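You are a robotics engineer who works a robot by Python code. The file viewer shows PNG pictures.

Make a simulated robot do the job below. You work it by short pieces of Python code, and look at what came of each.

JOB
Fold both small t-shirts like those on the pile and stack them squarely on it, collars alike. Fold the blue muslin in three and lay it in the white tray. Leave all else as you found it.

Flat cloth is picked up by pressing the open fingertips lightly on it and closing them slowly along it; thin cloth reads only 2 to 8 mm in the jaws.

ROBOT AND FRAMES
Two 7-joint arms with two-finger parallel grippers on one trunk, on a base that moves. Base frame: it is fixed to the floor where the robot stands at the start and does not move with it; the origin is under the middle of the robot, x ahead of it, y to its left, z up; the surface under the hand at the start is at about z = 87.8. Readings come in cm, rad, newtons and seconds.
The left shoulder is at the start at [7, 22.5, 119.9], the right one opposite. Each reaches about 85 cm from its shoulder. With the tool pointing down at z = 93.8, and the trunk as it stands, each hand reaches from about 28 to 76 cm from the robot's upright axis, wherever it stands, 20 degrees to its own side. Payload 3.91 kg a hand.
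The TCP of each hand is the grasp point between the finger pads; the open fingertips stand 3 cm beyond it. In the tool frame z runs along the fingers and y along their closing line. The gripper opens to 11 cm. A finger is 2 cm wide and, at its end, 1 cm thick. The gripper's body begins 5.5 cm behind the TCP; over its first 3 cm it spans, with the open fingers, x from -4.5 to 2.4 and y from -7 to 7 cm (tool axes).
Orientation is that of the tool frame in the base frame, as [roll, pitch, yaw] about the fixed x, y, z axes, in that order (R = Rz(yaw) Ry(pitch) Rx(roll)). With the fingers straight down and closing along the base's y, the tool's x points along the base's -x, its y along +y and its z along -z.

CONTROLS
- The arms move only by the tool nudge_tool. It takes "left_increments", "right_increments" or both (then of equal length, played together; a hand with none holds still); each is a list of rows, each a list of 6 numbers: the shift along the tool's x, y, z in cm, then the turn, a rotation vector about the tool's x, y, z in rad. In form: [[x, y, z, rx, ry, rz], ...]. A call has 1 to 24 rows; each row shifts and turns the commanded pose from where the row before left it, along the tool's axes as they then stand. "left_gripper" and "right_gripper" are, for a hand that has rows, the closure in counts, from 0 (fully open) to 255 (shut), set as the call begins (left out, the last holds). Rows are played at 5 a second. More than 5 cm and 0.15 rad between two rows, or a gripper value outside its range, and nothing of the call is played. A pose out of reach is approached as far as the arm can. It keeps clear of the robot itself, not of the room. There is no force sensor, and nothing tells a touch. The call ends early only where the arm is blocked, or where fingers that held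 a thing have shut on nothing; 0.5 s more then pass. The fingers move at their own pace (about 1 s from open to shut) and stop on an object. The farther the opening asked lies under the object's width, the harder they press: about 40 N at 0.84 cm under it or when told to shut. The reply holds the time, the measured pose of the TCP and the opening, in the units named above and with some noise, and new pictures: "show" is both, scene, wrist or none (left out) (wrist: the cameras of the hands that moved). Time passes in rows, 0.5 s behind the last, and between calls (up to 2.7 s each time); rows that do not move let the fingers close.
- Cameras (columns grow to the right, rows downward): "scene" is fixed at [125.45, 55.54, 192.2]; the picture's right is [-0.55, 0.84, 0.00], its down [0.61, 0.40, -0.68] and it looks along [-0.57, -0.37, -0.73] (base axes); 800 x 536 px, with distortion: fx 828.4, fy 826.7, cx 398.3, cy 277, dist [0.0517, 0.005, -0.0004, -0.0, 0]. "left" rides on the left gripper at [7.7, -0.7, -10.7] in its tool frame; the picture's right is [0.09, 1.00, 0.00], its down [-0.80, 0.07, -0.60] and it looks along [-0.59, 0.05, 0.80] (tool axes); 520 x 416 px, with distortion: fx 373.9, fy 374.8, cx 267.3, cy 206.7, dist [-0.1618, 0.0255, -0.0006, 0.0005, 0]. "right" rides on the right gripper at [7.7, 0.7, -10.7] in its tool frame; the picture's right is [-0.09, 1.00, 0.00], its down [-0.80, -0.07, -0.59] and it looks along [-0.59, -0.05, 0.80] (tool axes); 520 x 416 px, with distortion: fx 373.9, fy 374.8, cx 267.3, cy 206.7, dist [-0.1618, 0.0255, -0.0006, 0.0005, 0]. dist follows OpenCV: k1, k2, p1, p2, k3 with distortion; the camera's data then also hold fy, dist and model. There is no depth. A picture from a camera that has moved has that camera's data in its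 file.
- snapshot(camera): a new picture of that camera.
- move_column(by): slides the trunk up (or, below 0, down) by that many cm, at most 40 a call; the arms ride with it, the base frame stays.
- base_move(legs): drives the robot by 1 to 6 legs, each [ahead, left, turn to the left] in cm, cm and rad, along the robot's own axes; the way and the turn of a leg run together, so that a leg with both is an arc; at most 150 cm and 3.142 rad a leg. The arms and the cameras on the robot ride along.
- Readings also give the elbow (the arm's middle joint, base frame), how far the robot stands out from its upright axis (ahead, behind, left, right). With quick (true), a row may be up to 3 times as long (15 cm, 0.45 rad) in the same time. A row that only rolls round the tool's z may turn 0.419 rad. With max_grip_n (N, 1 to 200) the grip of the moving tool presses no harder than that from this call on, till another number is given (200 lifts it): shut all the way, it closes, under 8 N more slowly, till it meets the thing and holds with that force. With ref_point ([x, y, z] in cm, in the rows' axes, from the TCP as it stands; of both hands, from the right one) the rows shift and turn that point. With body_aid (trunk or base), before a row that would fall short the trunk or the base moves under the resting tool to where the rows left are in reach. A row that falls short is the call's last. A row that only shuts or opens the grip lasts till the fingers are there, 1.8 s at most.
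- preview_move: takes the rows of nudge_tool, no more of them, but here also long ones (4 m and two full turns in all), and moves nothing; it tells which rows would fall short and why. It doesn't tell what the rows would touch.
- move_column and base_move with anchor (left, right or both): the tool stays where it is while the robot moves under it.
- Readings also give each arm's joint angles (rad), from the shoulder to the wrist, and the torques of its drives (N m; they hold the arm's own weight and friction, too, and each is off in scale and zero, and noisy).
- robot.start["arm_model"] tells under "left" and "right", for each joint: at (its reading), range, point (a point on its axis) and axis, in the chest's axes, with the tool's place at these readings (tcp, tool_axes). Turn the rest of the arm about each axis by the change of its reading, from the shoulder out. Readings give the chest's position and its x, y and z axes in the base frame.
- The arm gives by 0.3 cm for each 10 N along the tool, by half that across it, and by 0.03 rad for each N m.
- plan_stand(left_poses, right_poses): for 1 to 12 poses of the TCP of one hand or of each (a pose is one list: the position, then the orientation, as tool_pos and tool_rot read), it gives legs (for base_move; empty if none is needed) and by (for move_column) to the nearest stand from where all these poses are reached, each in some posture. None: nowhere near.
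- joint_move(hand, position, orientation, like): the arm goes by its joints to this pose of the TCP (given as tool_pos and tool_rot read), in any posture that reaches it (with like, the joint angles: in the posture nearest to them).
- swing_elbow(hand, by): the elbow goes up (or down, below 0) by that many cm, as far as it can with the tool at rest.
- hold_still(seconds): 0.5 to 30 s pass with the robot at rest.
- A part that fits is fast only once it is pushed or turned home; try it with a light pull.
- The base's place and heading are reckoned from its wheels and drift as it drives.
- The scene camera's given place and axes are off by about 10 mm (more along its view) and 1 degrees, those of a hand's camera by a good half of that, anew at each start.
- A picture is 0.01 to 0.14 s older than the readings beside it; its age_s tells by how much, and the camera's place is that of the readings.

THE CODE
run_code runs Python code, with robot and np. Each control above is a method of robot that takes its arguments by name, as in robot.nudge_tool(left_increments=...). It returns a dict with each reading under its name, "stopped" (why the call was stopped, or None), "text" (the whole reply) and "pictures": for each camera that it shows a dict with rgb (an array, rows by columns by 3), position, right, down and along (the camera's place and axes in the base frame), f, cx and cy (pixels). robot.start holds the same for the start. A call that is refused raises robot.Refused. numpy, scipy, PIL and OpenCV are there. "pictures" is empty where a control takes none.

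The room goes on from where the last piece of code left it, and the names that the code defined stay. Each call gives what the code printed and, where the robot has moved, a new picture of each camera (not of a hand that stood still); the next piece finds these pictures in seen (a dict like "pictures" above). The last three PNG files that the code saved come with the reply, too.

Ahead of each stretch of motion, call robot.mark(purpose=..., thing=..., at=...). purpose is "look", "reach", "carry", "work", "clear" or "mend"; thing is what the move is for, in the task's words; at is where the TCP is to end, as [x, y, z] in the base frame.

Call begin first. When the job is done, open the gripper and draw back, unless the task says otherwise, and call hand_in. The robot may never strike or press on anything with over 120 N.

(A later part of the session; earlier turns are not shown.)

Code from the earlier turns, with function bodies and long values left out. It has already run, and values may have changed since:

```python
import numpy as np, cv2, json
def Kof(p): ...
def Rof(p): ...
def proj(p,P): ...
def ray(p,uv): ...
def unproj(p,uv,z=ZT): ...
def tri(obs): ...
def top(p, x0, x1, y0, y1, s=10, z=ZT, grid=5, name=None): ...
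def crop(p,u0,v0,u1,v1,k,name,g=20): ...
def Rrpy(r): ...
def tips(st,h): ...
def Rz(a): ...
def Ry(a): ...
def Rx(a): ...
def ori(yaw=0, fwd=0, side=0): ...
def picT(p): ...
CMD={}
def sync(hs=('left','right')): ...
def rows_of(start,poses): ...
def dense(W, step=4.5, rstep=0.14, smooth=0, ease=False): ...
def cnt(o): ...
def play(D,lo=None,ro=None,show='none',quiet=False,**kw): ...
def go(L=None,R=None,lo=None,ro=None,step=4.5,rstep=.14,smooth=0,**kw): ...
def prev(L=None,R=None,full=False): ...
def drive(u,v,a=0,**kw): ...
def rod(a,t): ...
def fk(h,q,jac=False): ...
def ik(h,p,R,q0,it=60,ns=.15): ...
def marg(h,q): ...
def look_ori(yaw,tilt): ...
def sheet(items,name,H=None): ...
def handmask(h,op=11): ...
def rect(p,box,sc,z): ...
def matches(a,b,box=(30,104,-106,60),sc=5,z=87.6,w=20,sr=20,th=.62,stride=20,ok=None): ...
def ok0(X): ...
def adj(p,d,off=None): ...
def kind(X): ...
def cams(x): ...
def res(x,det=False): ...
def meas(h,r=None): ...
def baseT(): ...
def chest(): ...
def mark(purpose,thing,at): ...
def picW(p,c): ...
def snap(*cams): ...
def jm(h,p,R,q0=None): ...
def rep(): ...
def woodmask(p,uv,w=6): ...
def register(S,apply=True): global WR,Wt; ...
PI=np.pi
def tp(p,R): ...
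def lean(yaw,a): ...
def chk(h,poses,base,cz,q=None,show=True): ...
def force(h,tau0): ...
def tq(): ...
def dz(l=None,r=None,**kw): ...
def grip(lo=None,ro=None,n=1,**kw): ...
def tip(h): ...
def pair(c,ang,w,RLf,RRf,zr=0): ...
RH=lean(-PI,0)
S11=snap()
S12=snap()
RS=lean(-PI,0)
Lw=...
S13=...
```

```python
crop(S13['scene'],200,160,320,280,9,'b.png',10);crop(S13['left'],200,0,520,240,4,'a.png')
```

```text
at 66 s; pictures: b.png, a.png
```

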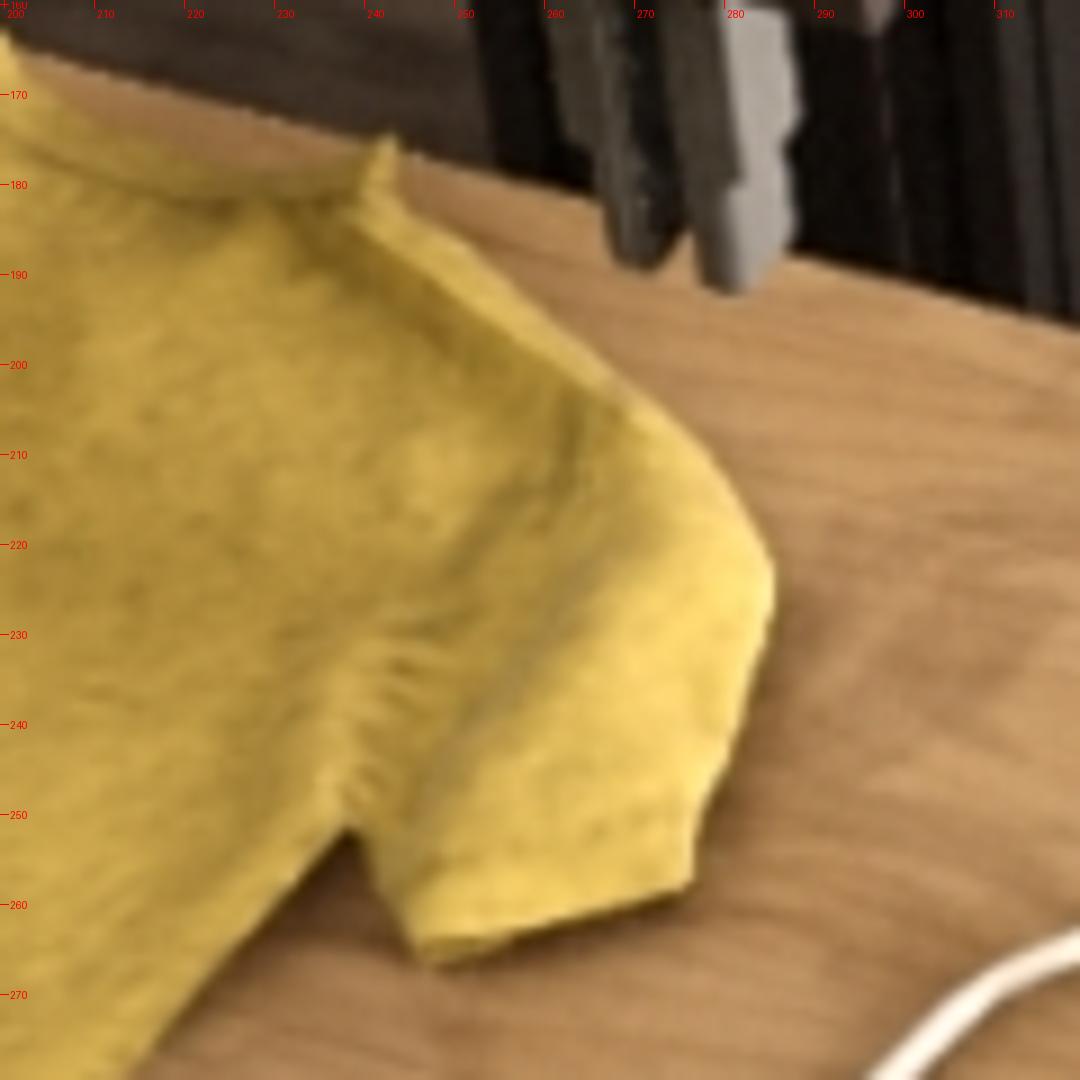

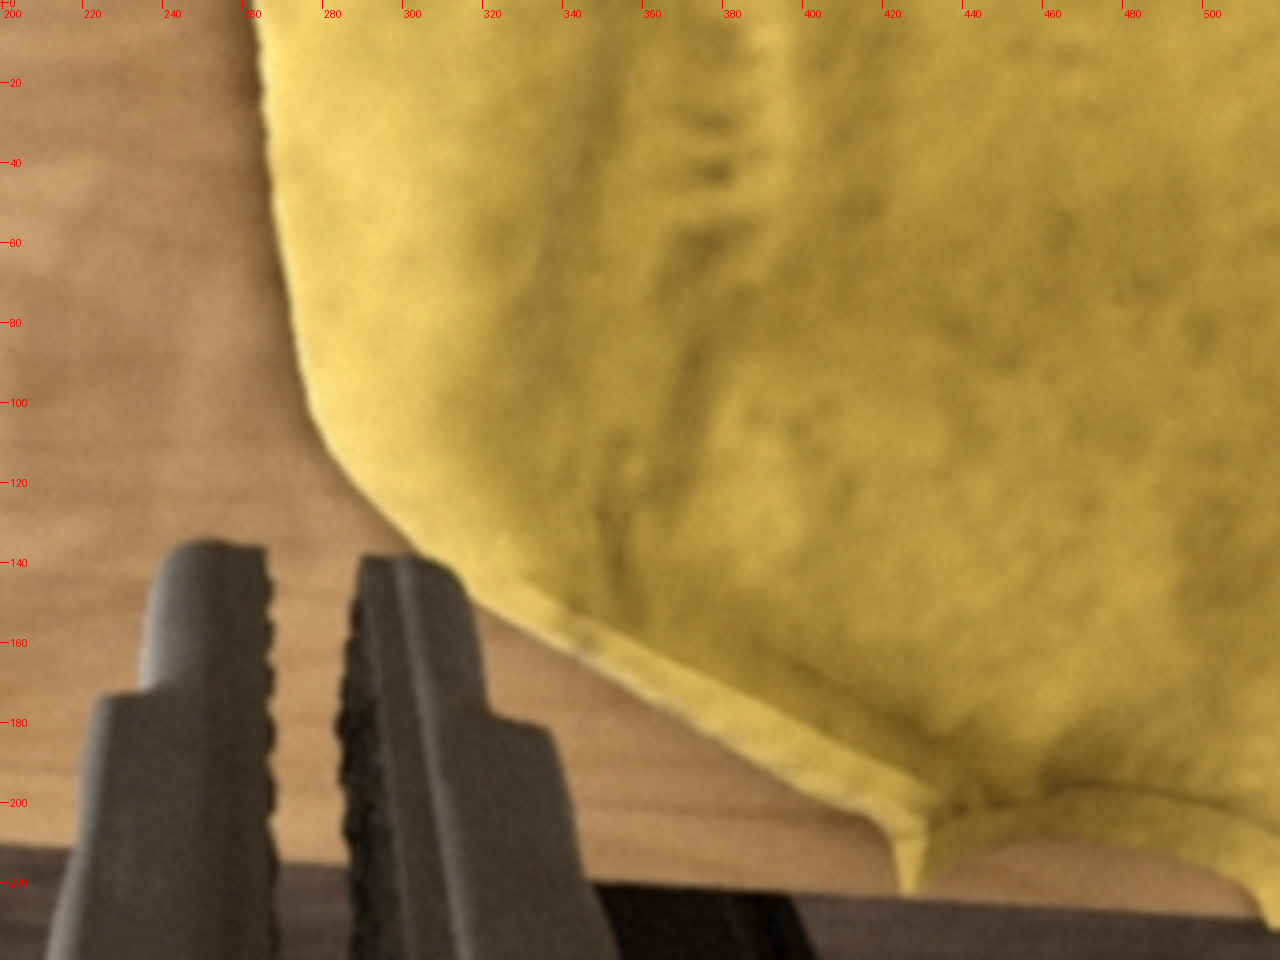

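```python
def pinch(L=True,R=True):
    grip(0 if L else None,0 if R else None,max_grip_n=6)
RLc=lean(-4.07,0)
Lw=[tp([45,-30.2,97],lean(-3.45,0)),tp([48,-30.4,94],lean(-3.9,0)),tp([49.1,-30.5,91],RLc),tp([49.1,-30.5,87.7],RLc)]
Rw=[tp([68,-56,92],RH),tp([48,-57,93],RH),tp([45,-57,90.5],RH),tp([45,-57,87.75],RH)]
if 'every row' in prev(Lw,Rw)['text']:
    mark('reach','yellow t-shirt left sleeve',[49.1,-30.5,90.7])
    go(Lw,Rw,lo=3.2,step=[3,4.5,2.5,1.2])
    S14=snap()
    pinch(R=False)
```

```text
every row is in reach
left tcp [ 49.24 -30.4   91.14] tip [ 49.24 -30.42  88.14] err [0.14 0.1  0.44] 0.006 open 3.2 q [ 1.76  0.9  -2.17  1.98 -1.11 -0.06 -1.48]
right tcp [ 45.01 -56.91  90.96] tip [ 45.03 -56.92  87.96] err [0.01 0.09 0.21] 0.004 open 11.02 q [ 1.64  0.29 -2.    1.91 -1.16 -0.07  0.02]
t 68.2 base [  8.337 -54.351   0.005] chest z 127.76 stopped None
left tcp [ 49.18 -30.65  91.13] tip [ 49.16 -30.68  88.13] err [ 0.08 -0.15  0.43] 0.014 open 0.54 q [ 1.76  0.9  -2.16  1.97 -1.11 -0.05 -1.48]
right tcp [ 45.02 -56.94  90.97] tip [ 45.03 -56.93  87.97] err [0.02 0.06 0.22] 0.003 open 11.02 q [ 1.65  0.29 -2.    1.91 -1.16 -0.07  0.02]
t 70.7 base [  8.337 -54.351   0.005] chest z 127.7 stopped None
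at 71 s; pictures: scene, right, left
```

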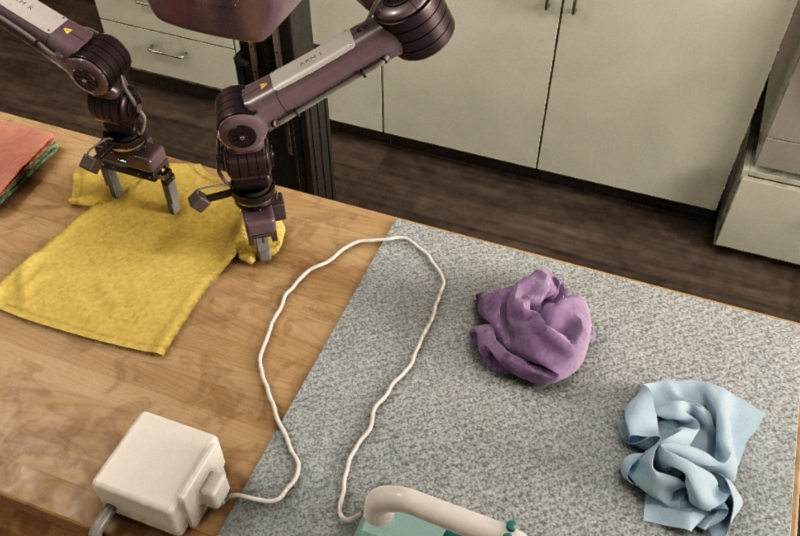

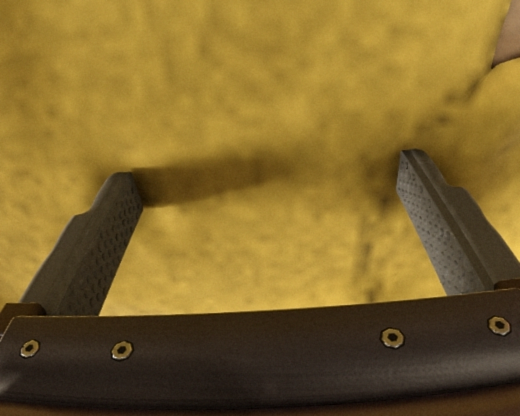

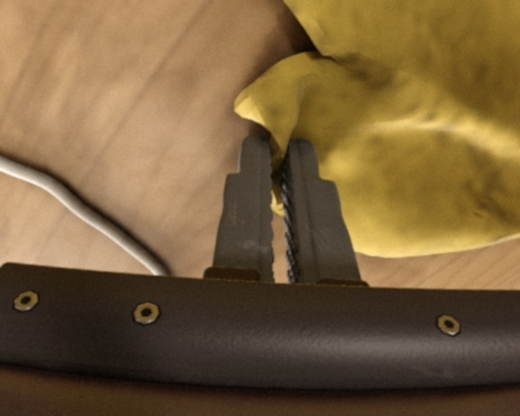

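```python
RLc2=lean(-3.75,0)
mark('work','yellow t-shirt: smooth flat',[42.5,-29.5,93])
go([tp([48,-31,91.5],RLc),tp([43,-29.8,91],RLc2)],[tp([45,-58.5,87.8],RH),tp([44.6,-60,87.8],RH)],lo=0,step=1.2,max_grip_n=20)
S15=snap();crop(S15['scene'],190,160,330,290,8,'b.png',10);top(S15['scene'],25,90,-85,-15,s=14,z=88.1,name='a.png')
```

```text
left tcp [ 43.16 -29.76  93.79] tip [ 43.15 -29.75  90.79] err [ 0.16  0.04 -0.21] 0.005 open 0.37 q [ 1.79  1.06 -2.13  2.22 -1.21 -0.13 -1.08]
right tcp [ 44.7  -59.72  90.97] tip [ 44.7  -59.71  87.97] err [0.1  0.28 0.17] 0.005 open 11.02 q [ 1.66  0.38 -2.04  1.98 -1.13 -0.1  -0.01]
t 72.8 base [  8.337 -54.351   0.005] chest z 128.13 stopped None
at 73 s; pictures: scene, right, left, b.png, a.png
```

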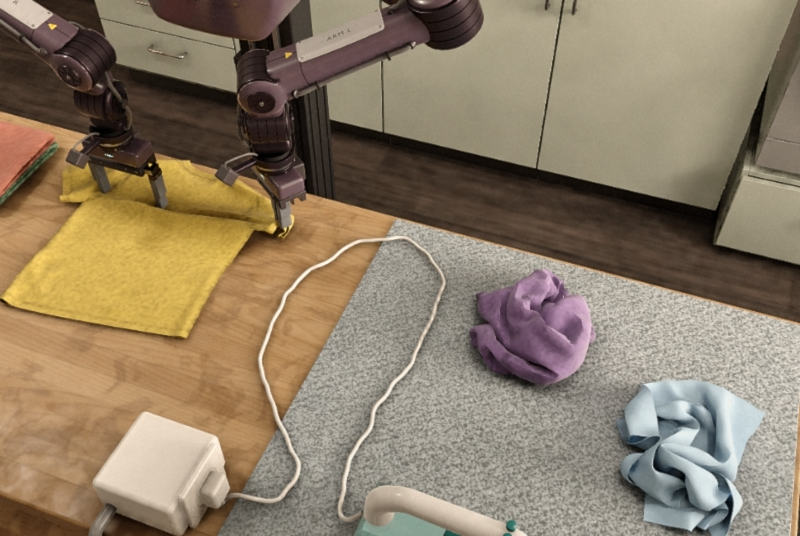

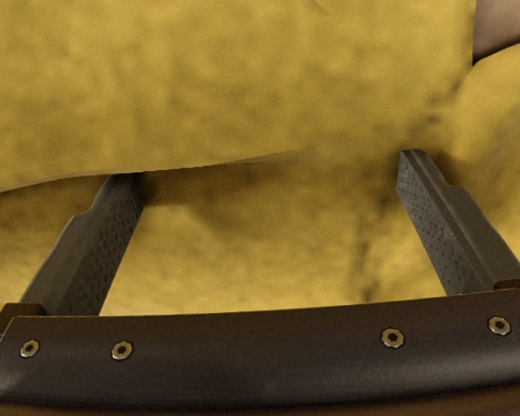

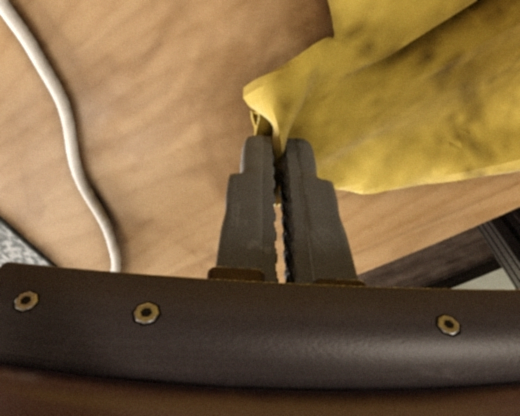

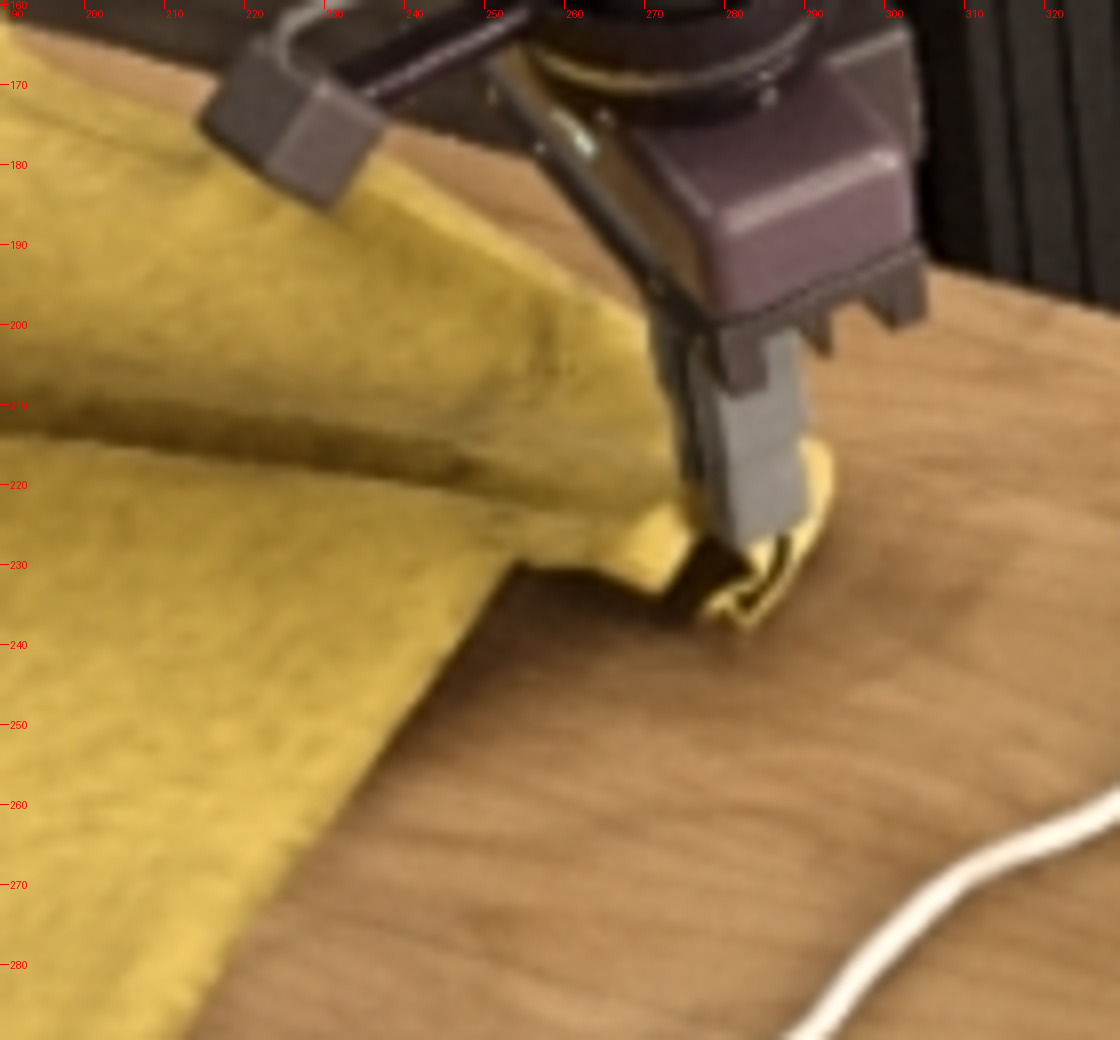

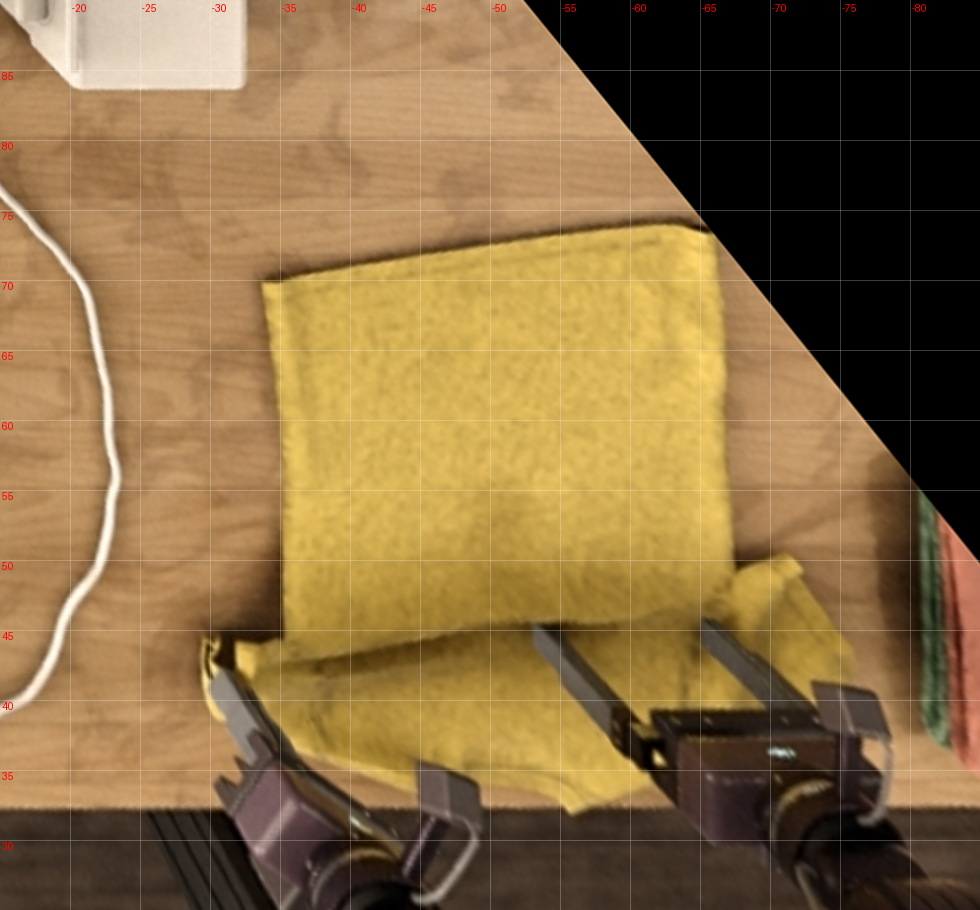

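```python
mark('mend','yellow t-shirt left sleeve',[42,-33,100])
go([tp([42,-33.5,97],RLc2)],step=2)
S16=snap();crop(S16['scene'],190,140,330,270,8,'b.png',10)
```

```text
left tcp [ 42.17 -33.32  99.84] tip [ 42.16 -33.31  96.84] err [ 0.17  0.18 -0.16] 0.005 open 0.37 q [ 1.94  0.98 -2.03  2.35 -1.32  0.04 -0.86]
right tcp [ 44.69 -59.76  90.97] tip [ 44.69 -59.76  87.97] err [0.09 0.24 0.17] 0.002 open 10.98 q [ 1.66  0.38 -2.03  1.99 -1.14 -0.09 -0.01]
t 74.5 base [  8.337 -54.351   0.005] chest z 127.68 stopped None
at 75 s; pictures: scene, left, b.png
```

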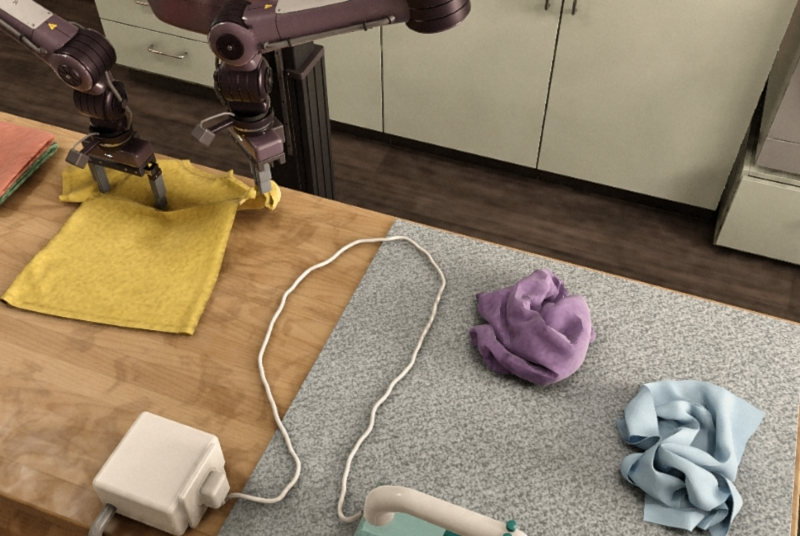

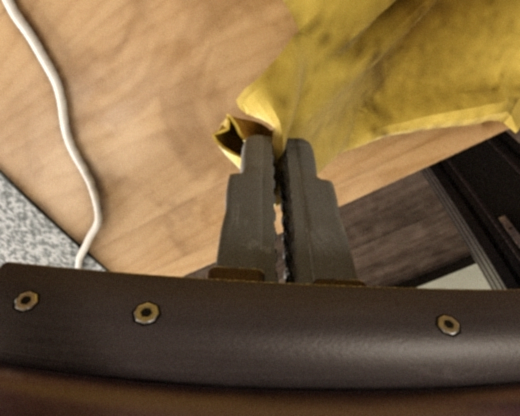

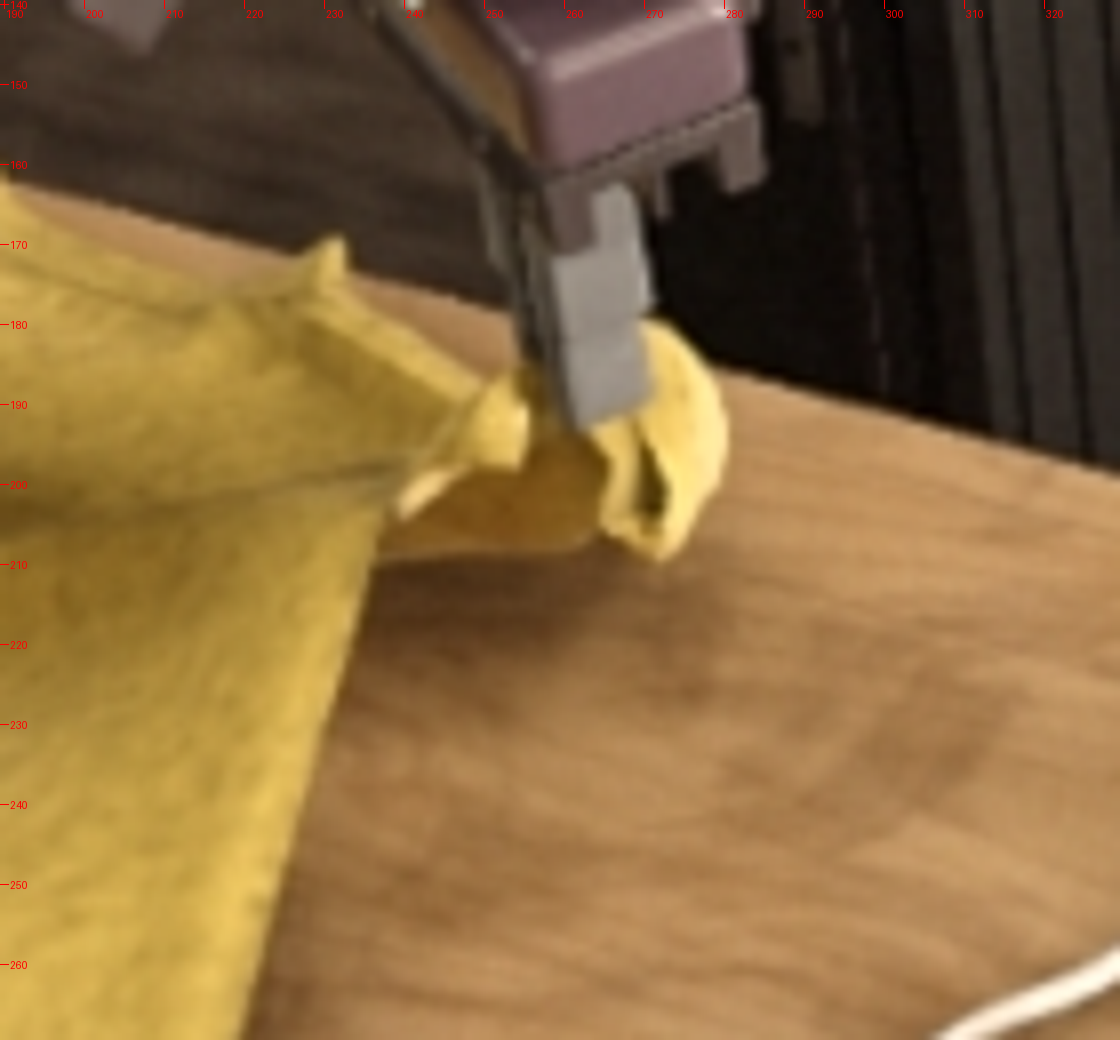

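```python
Ra=ori(-3.75,-.5)
Lw=[tp([41,-32.5,95],Ra),tp([43,-31.8,92],Ra),tp([48,-31.3,90],ori(-3.75,-.35)),tp([49,-31.3,89.3],ori(-3.75,-.2))]
if 'every row' in prev(Lw)['text']:
    mark('mend','yellow t-shirt left sleeve',[49,-31.3,92.3])
    go(Lw,step=1.5)
    S17=snap();crop(S17['scene'],190,160,330,290,8,'b.png',10);top(S17['scene'],25,90,-85,-15,s=14,z=88.1,name='a.png')
```

```text
every row is in reach
left tcp [ 49.78 -31.16  92.11] tip [ 49.18 -31.18  89.17] err [ 0.19  0.14 -0.13] 0.009 open 0.37 q [ 1.83  0.74 -2.24  1.82 -1.14  0.24 -1.16]
right tcp [ 44.69 -59.77  90.97] tip [ 44.69 -59.77  87.97] err [0.09 0.23 0.17] 0.003 open 10.98 q [ 1.66  0.38 -2.04  1.99 -1.14 -0.09 -0.01]
t 77.3 base [  8.337 -54.351   0.005] chest z 127.75 stopped None
at 77 s; pictures: scene, left, b.png, a.png
```

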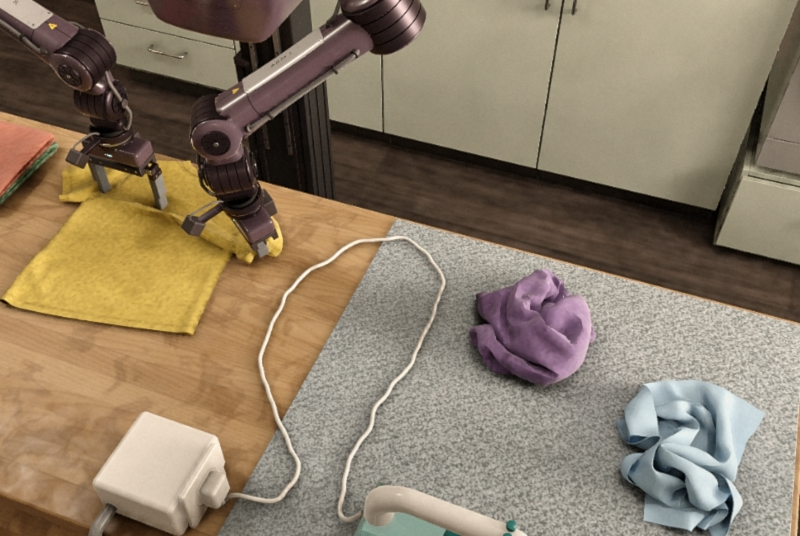

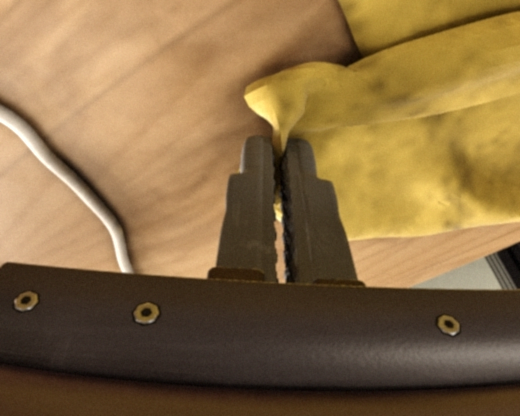

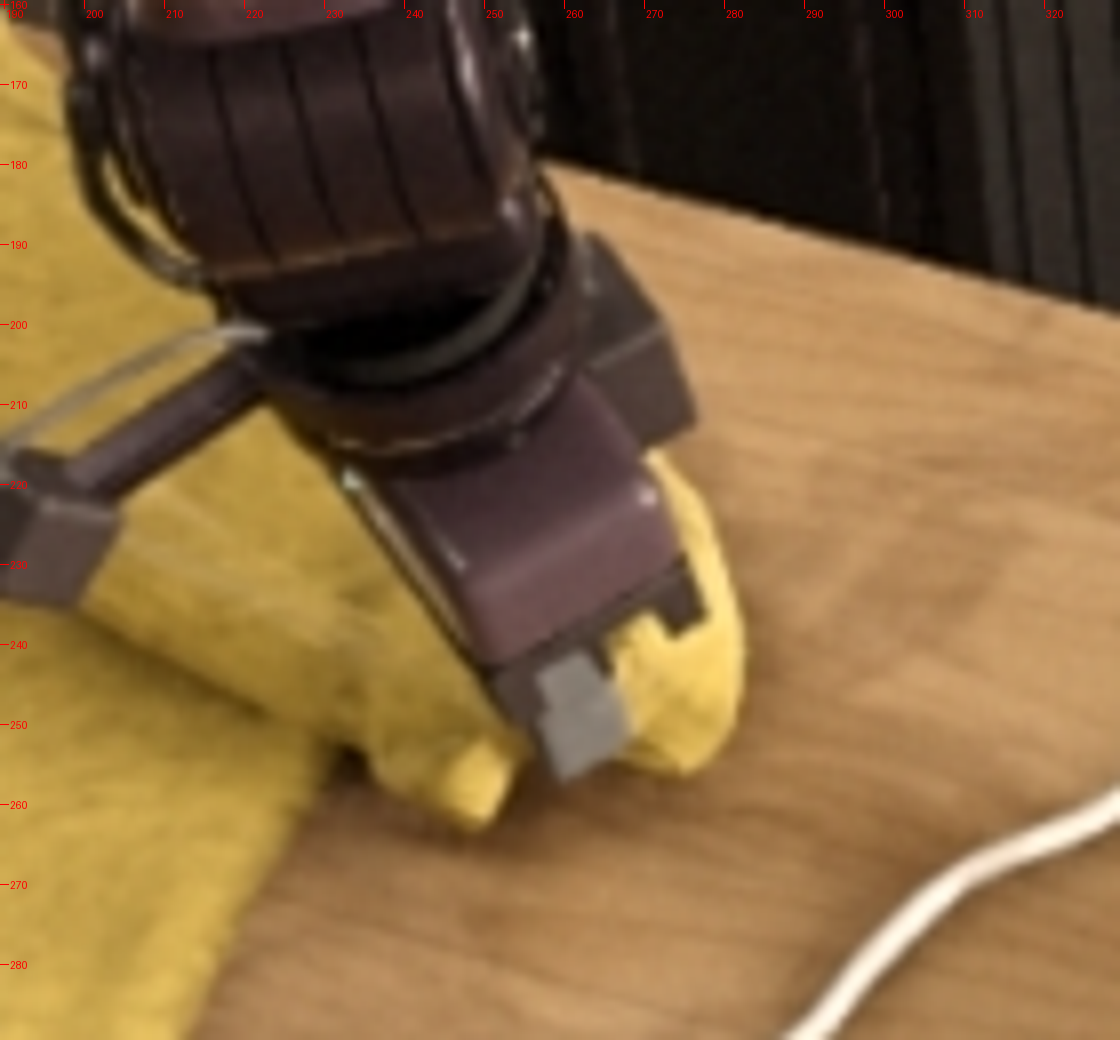

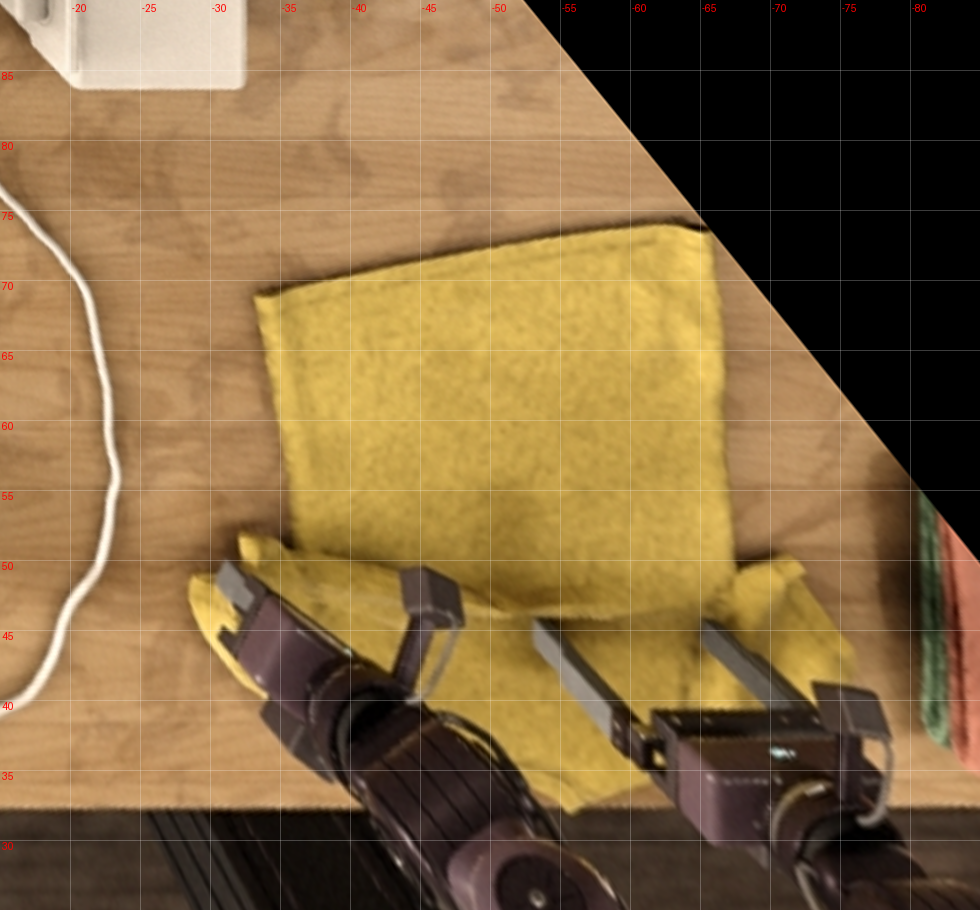

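```python
def arc(p0,p1,hgt,n=6):
    p0=np.array(p0,float);p1=np.array(p1,float)
    return [p0+(p1-p0)*(1-np.cos(t))/2+[0,0,hgt*np.sin(t)] for t in np.linspace(0,PI,n+1)[1:]]
for b in((8.3,-56,.45),(8.3,-58,.5),(8.3,-54.4,.35),(8.3,-60,.6),(8.3,-57,.55)):
    print(b)
    chk('right',[tp([68,-35,88],lean(-3.79,0)),tp([72,-35.5,89],ori(-3.7,.2,.15))]+[tp(p,ori(y,.2,.1)) for p,y in zip(arc([72,-35.5,89],[72,-45,89],4,3),(-3.3,-2.8,-2.4))],b,127.8)
    chk('left',[tp([47,-31,89],ori(-3.75))]+[tp(p,ori(y,0,0)) for p,y in zip(arc([47,-31,89],[47,-52.5,89.5],9,3),(-3.4,-3,-2.6))],b,127.8)
```

```text
(8.3, -56, 0.45)
right 0.29(j2) 0.38(j5) 0.33(j5) 0.35(j5) 0.37(j5)
left 0.36(j5) 0.38(j5) 0.30(j2) 0.14(j2)
(8.3, -58, 0.5)
right 0.28(j3) 0.38(j5) 0.33(j5) 0.34(j5) 0.37(j5)
left 0.36(j5) 0.38(j5) 0.29(j2) 0.14(j2)
(8.3, -54.4, 0.35)
right 0.07(j3) 0.38(j5) 0.33(j5) 0.35(j5) 0.37(j5)
left 0.36(j5) 0.38(j5) 0.37(j2) 0.20(j2)
(8.3, -60, 0.6)
right 0.30(j5) 0.38(j5) 0.33(j5) 0.34(j5) 0.36(j5)
left 0.36(j5) 0.38(j5) 0.22(j2) 0.08(j2)
(8.3, -57, 0.55)
right 0.29(j5) 0.38(j5) 0.33(j5) 0.34(j5) 0.36(j5)
left 0.36(j5) 0.38(j5) 0.21(j2) 0.05(j2)
at 77 s; pictures: none, as the robot has not moved
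```

```python
mark('reach','yellow t-shirt left hem corner',[68,-35,98])
go(R=[tp([45,-60,93],RH),tp([63,-70,99],lean(-3.7,0))],L=[CMD['left'],tp([48,-31.3,89.5],ori(-3.75))],ro=3.5,step=[3,4.5],smooth=1,quiet=True,max_grip_n=20)
drive(8.3,-55,.42,anchor='left')
RC=lean(-3.79,0)
go(R=[tp([67,-36,95],RC)])
S18=snap();top(S18['right'],55,80,-50,-25,s=30,z=88.0,name='t1.png',grid=1e9);top(S18['scene'],55,80,-50,-25,s=30,z=88.0,name='t2.png');top(S18['right'],55,80,-50,-25,s=30,z=88.0,name='t1.png');sheet(['t1.png','t2.png'],'a.png')
```

```text
left tcp [ 48.38 -31.78  92.29] tip [ 48.38 -31.77  89.29] err [0. 0. 0.] 0.0 open 0.37 q [ 1.72  0.29 -2.05  1.66 -1.12  0.09 -1.23]
right tcp [ 64.96 -47.81 101.95] tip [ 64.96 -47.82  98.95] err [0. 0. 0.] 0.0 open 3.5 q [ 1.9   0.48 -2.06  1.48 -1.27  0.32 -0.04]
t 83.4 base [  7.87  -54.42    0.406] chest z 127.83 stopped None
left tcp [ 48.34 -31.6   92.27] tip [ 48.35 -31.6   89.27] err [-0.04  0.17 -0.02] 0.003 open 0.37 q [ 1.72  0.29 -2.05  1.67 -1.12  0.09 -1.23]
right tcp [ 66.98 -35.79  97.95] tip [ 66.98 -35.8   94.95] err [-0.02  0.21 -0.05] 0.005 open 3.5 q [ 1.69  0.03 -2.02  0.86 -1.3   0.38  0.34]
t 84.7 base [  7.863 -54.408   0.406] chest z 127.83 stopped None
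at 85 s; pictures: scene, right, left, t2.png, t1.png, a.png
```

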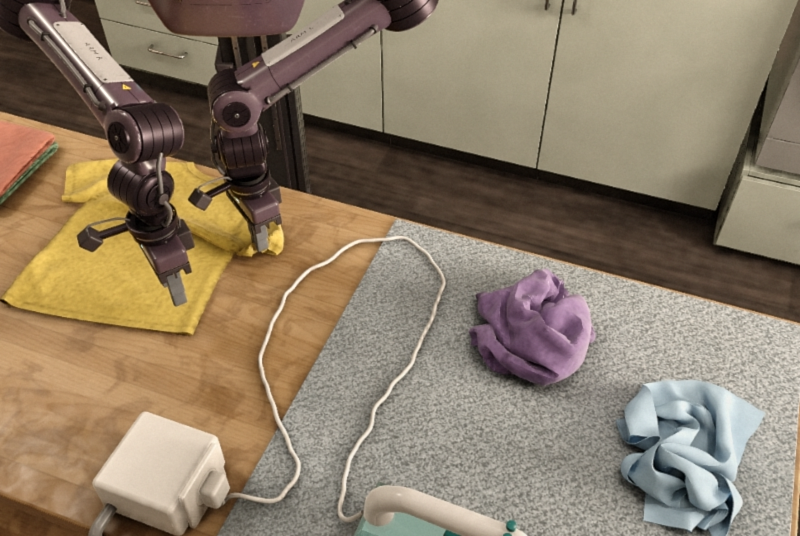

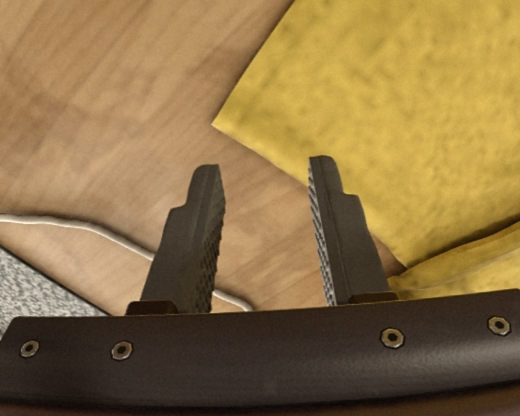

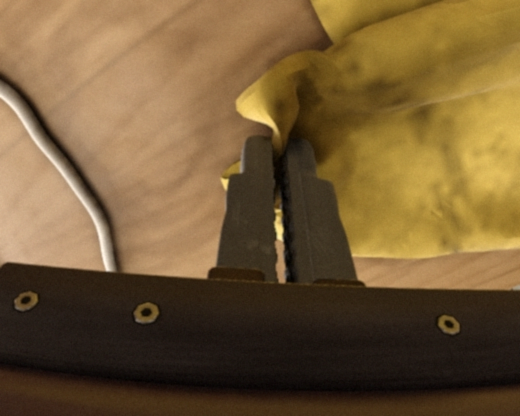

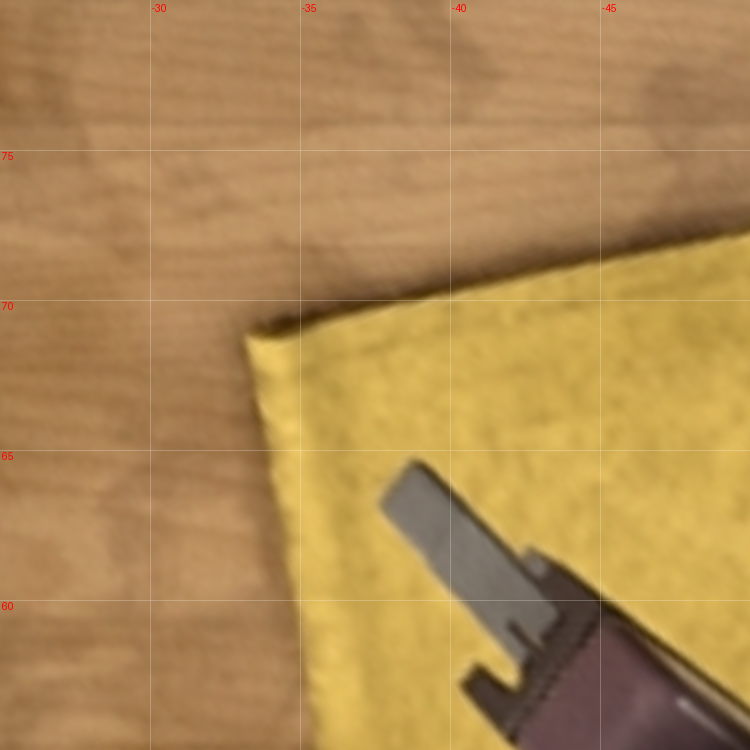

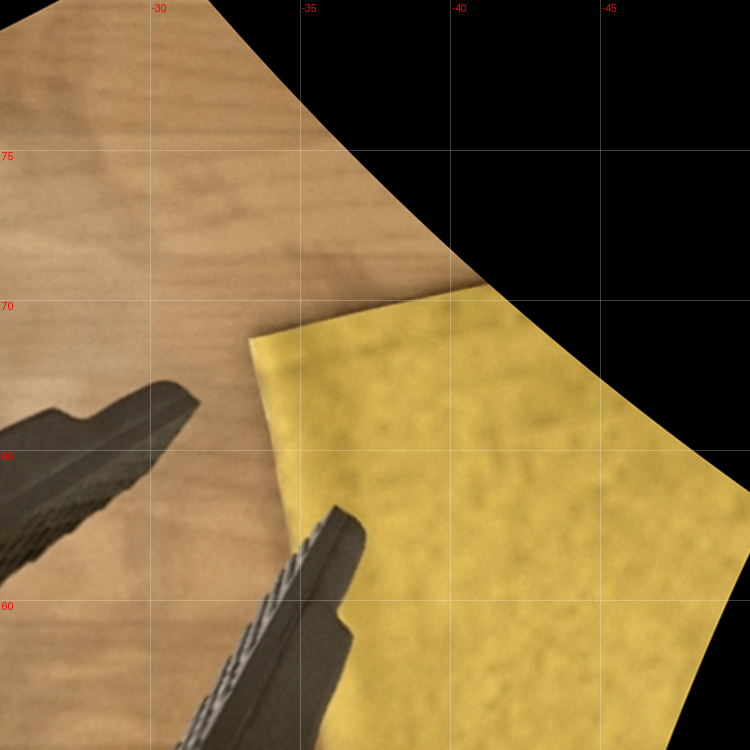

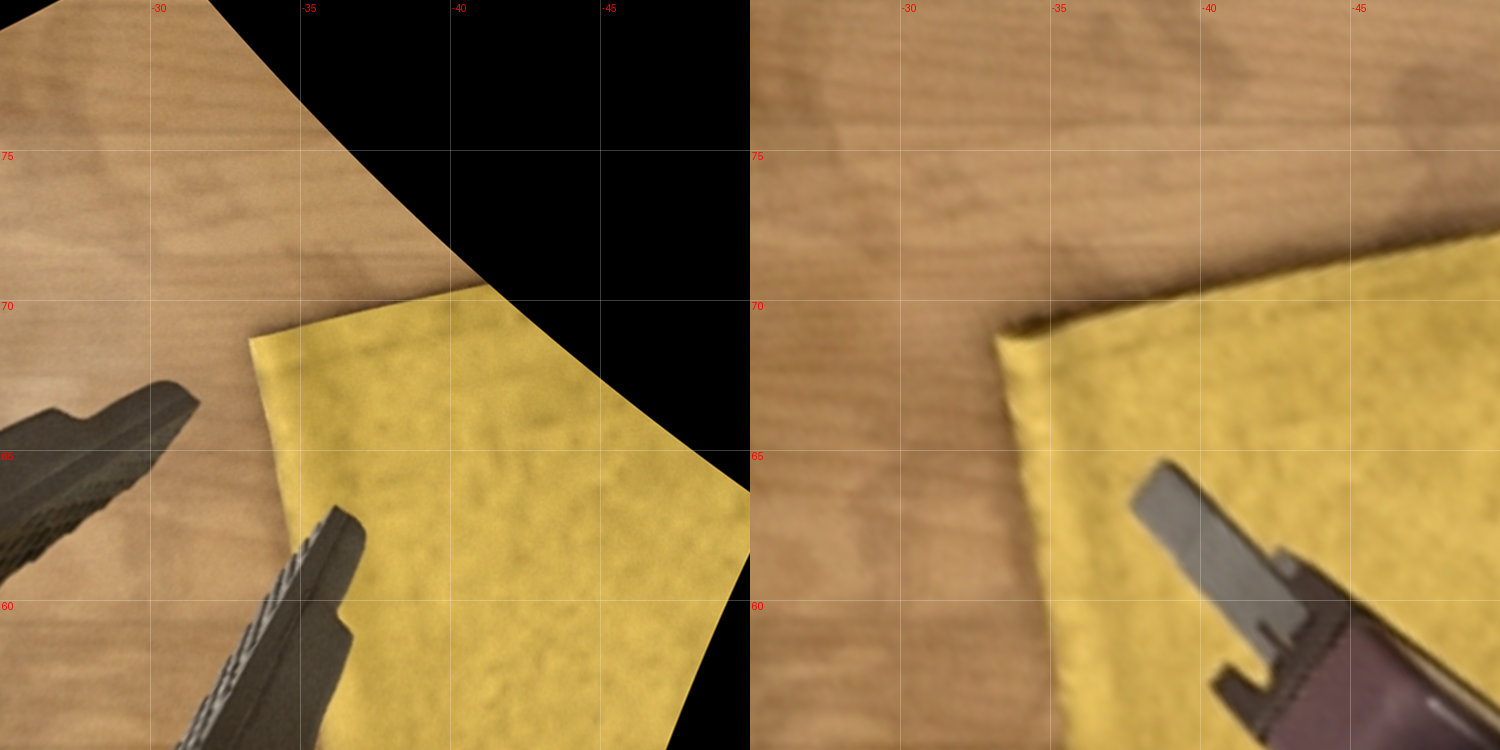

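```python
mark('reach','yellow t-shirt left hem corner',[67.9,-34.5,90.8])
go(R=[tp([67.85,-34.65,90],RC),tp([67.85,-34.65,87.75],RC)],step=[3,1.2])
pinch(L=False)
```

```text
left tcp [ 48.3  -31.7   92.32] tip [ 48.31 -31.7   89.32] err [-0.08  0.08  0.03] 0.003 open 0.37 q [ 1.72  0.29 -2.05  1.66 -1.12  0.09 -1.23]
right tcp [ 67.93 -34.4   90.97] tip [ 67.94 -34.41  87.97] err [0.08 0.25 0.22] 0.004 open 3.47 q [ 1.52 -0.14 -2.15  0.52 -1.2   0.46  0.25]
t 86.0 base [  7.86  -54.418   0.406] chest z 127.84 stopped None
left tcp [ 48.32 -31.69  92.3 ] tip [ 48.33 -31.69  89.3 ] err [-0.06  0.09  0.01] 0.003 open 0.37 q [ 1.72  0.29 -2.05  1.66 -1.12  0.09 -1.23]
right tcp [ 68.03 -34.37  90.97] tip [ 68.05 -34.37  87.97] err [0.18 0.28 0.22] 0.007 open 0.27 q [ 1.51 -0.15 -2.16  0.5  -1.21  0.47  0.24]
t 88.6 base [  7.86  -54.418   0.406] chest z 127.83 stopped None
at 89 s; pictures: scene, right
```

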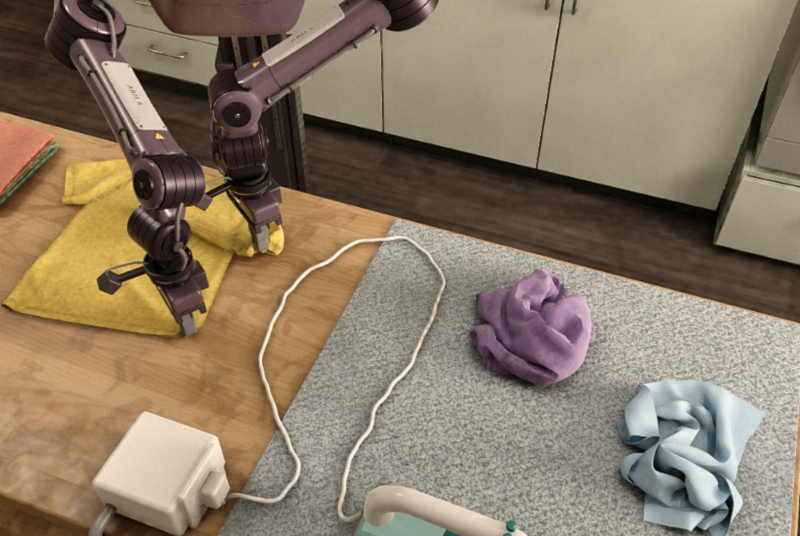

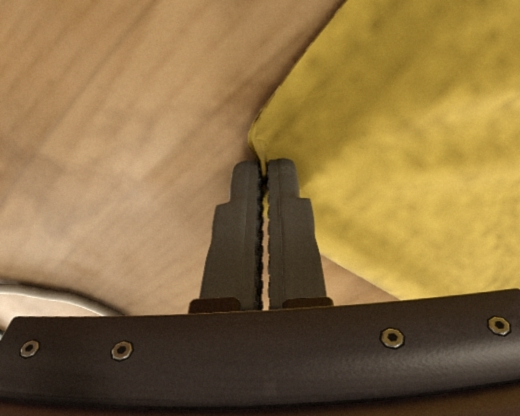

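```python
mark('work','yellow t-shirt: fold left side in',[71,-35.5,92])
go([tp([47.5,-31.6,90],ori(-3.75)),tp([46,-31.3,90],ori(-3.75))],[tp([68.8,-34.8,89.5],ori(-3.79,.05)),tp([71.7,-35.3,89.8],ori(-3.79,.2,.12))],lo=0,ro=0,step=1.2,max_grip_n=20)
S19=snap();top(S19['scene'],25,90,-85,-15,s=14,z=88.1,name='a.png')
```

```text
left tcp [ 45.93 -31.2   93.05] tip [ 45.93 -31.2   90.05] err [-0.07  0.1   0.05] 0.002 open 0.37 q [ 1.74  0.36 -2.05  1.78 -1.13  0.06 -1.19]
right tcp [ 71.13 -35.55  92.77] tip [ 71.74 -35.19  89.85] err [0.03 0.1  0.05] 0.003 open 0.24 q [ 1.59  0.14 -2.    0.95 -1.04  0.1   0.38]
t 90.0 base [  7.86  -54.418   0.406] chest z 127.83 stopped None
at 90 s; pictures: scene, right, left, a.png
```

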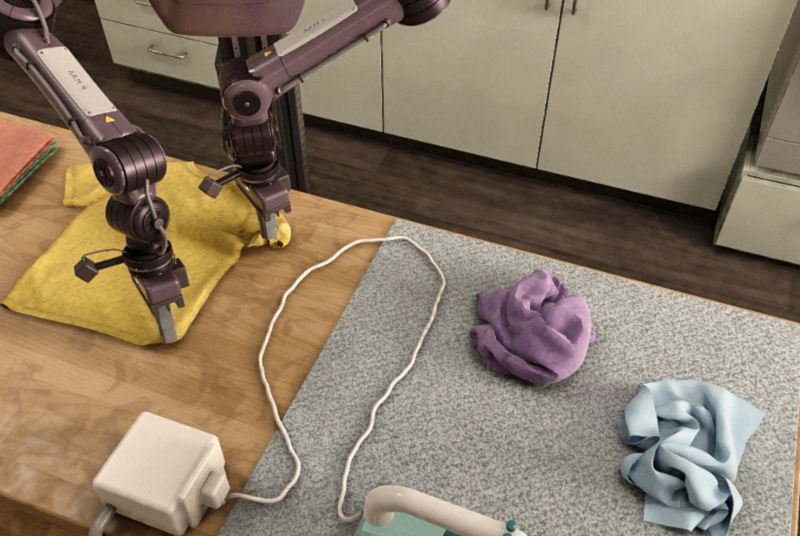

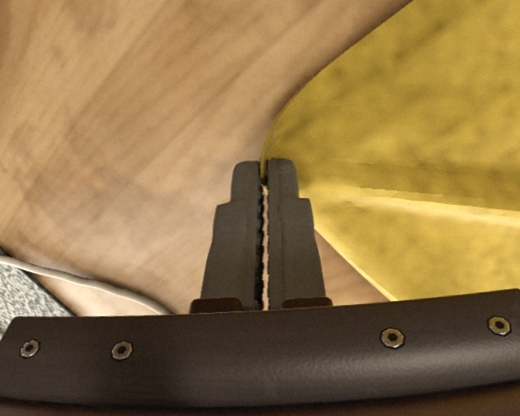

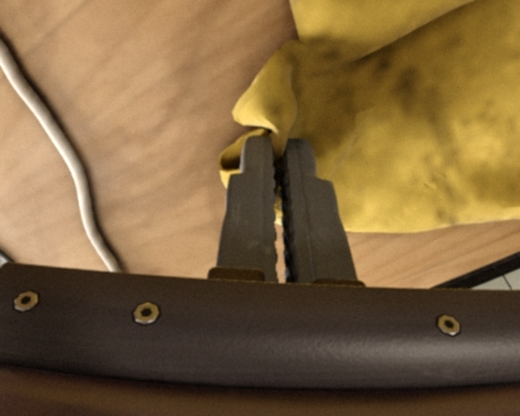

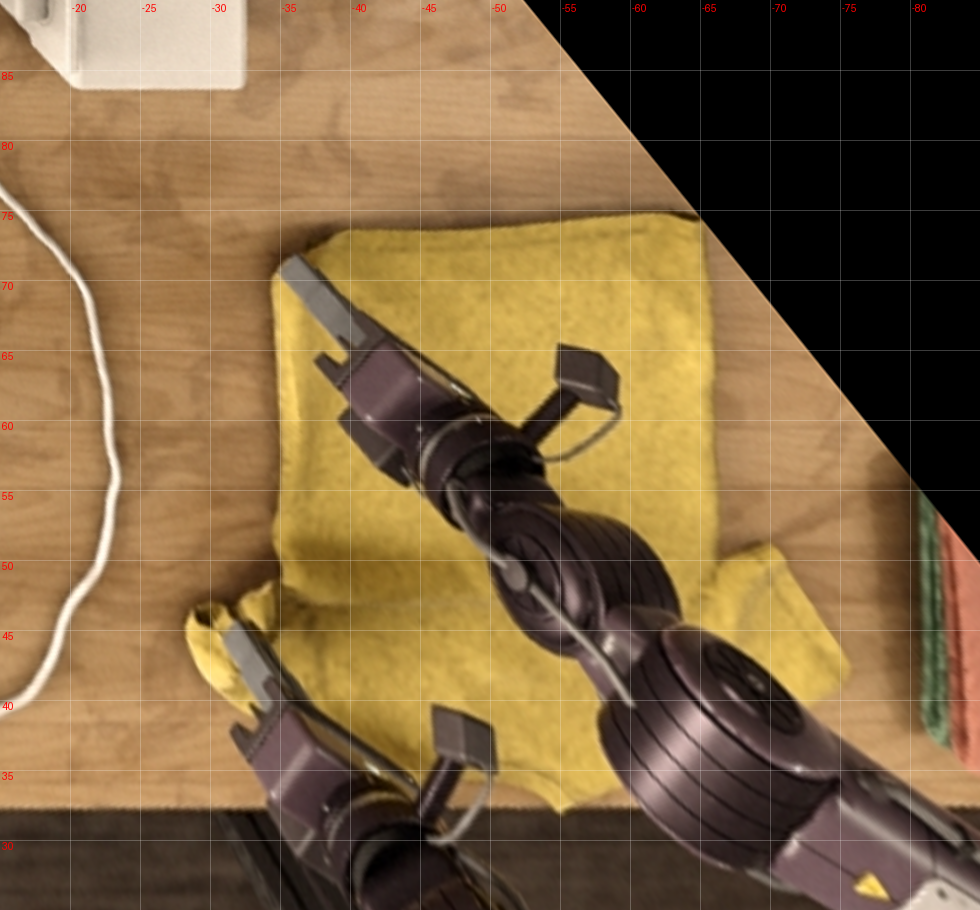

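```python
n=6
Rp=arc([72.4,-35.3,89.8],[72.4,-44.4,89.8],3.3,n);Lp=arc([45.7,-31.3,90],[45.7,-50.4,90],8,n)
f=np.linspace(0,1,n+1)[1:]
Rw=[tp(p,ori(-3.79+1.3*t,.2+.05*t,.12+.4*t)) for p,t in zip(Rp,f)];Lw=[tp(p,ori(-3.75+.9*t,0,.1*t)) for p,t in zip(Lp,f)]
if 'every row' in prev(Lw,Rw)['text']:
    mark('work','yellow t-shirt: fold left side in',[45.7,-50.4,93])
    go(Lw,Rw,step=1.8,rstep=.09)
    S20=snap();top(S20['scene'],25,90,-85,-15,s=14,z=88.5,name='a.png')
```

```text
every row is in reach
left tcp [ 45.64 -50.57  93.05] tip [ 45.63 -50.27  90.06] err [-0.06  0.13  0.06] 0.005 open 0.37 q [ 1.72 -0.26 -1.98  1.53 -1.23  0.14  0.09]
right tcp [ 71.71 -45.6   92.26] tip [ 72.45 -44.15  89.74] err [ 0.05  0.24 -0.06] 0.003 open 0.2 q [ 1.68  0.71 -2.2   1.52 -0.45  0.02 -0.9 ]
t 94.4 base [  7.86  -54.418   0.406] chest z 127.75 stopped None
at 94 s; pictures: scene, right, left, a.png
```

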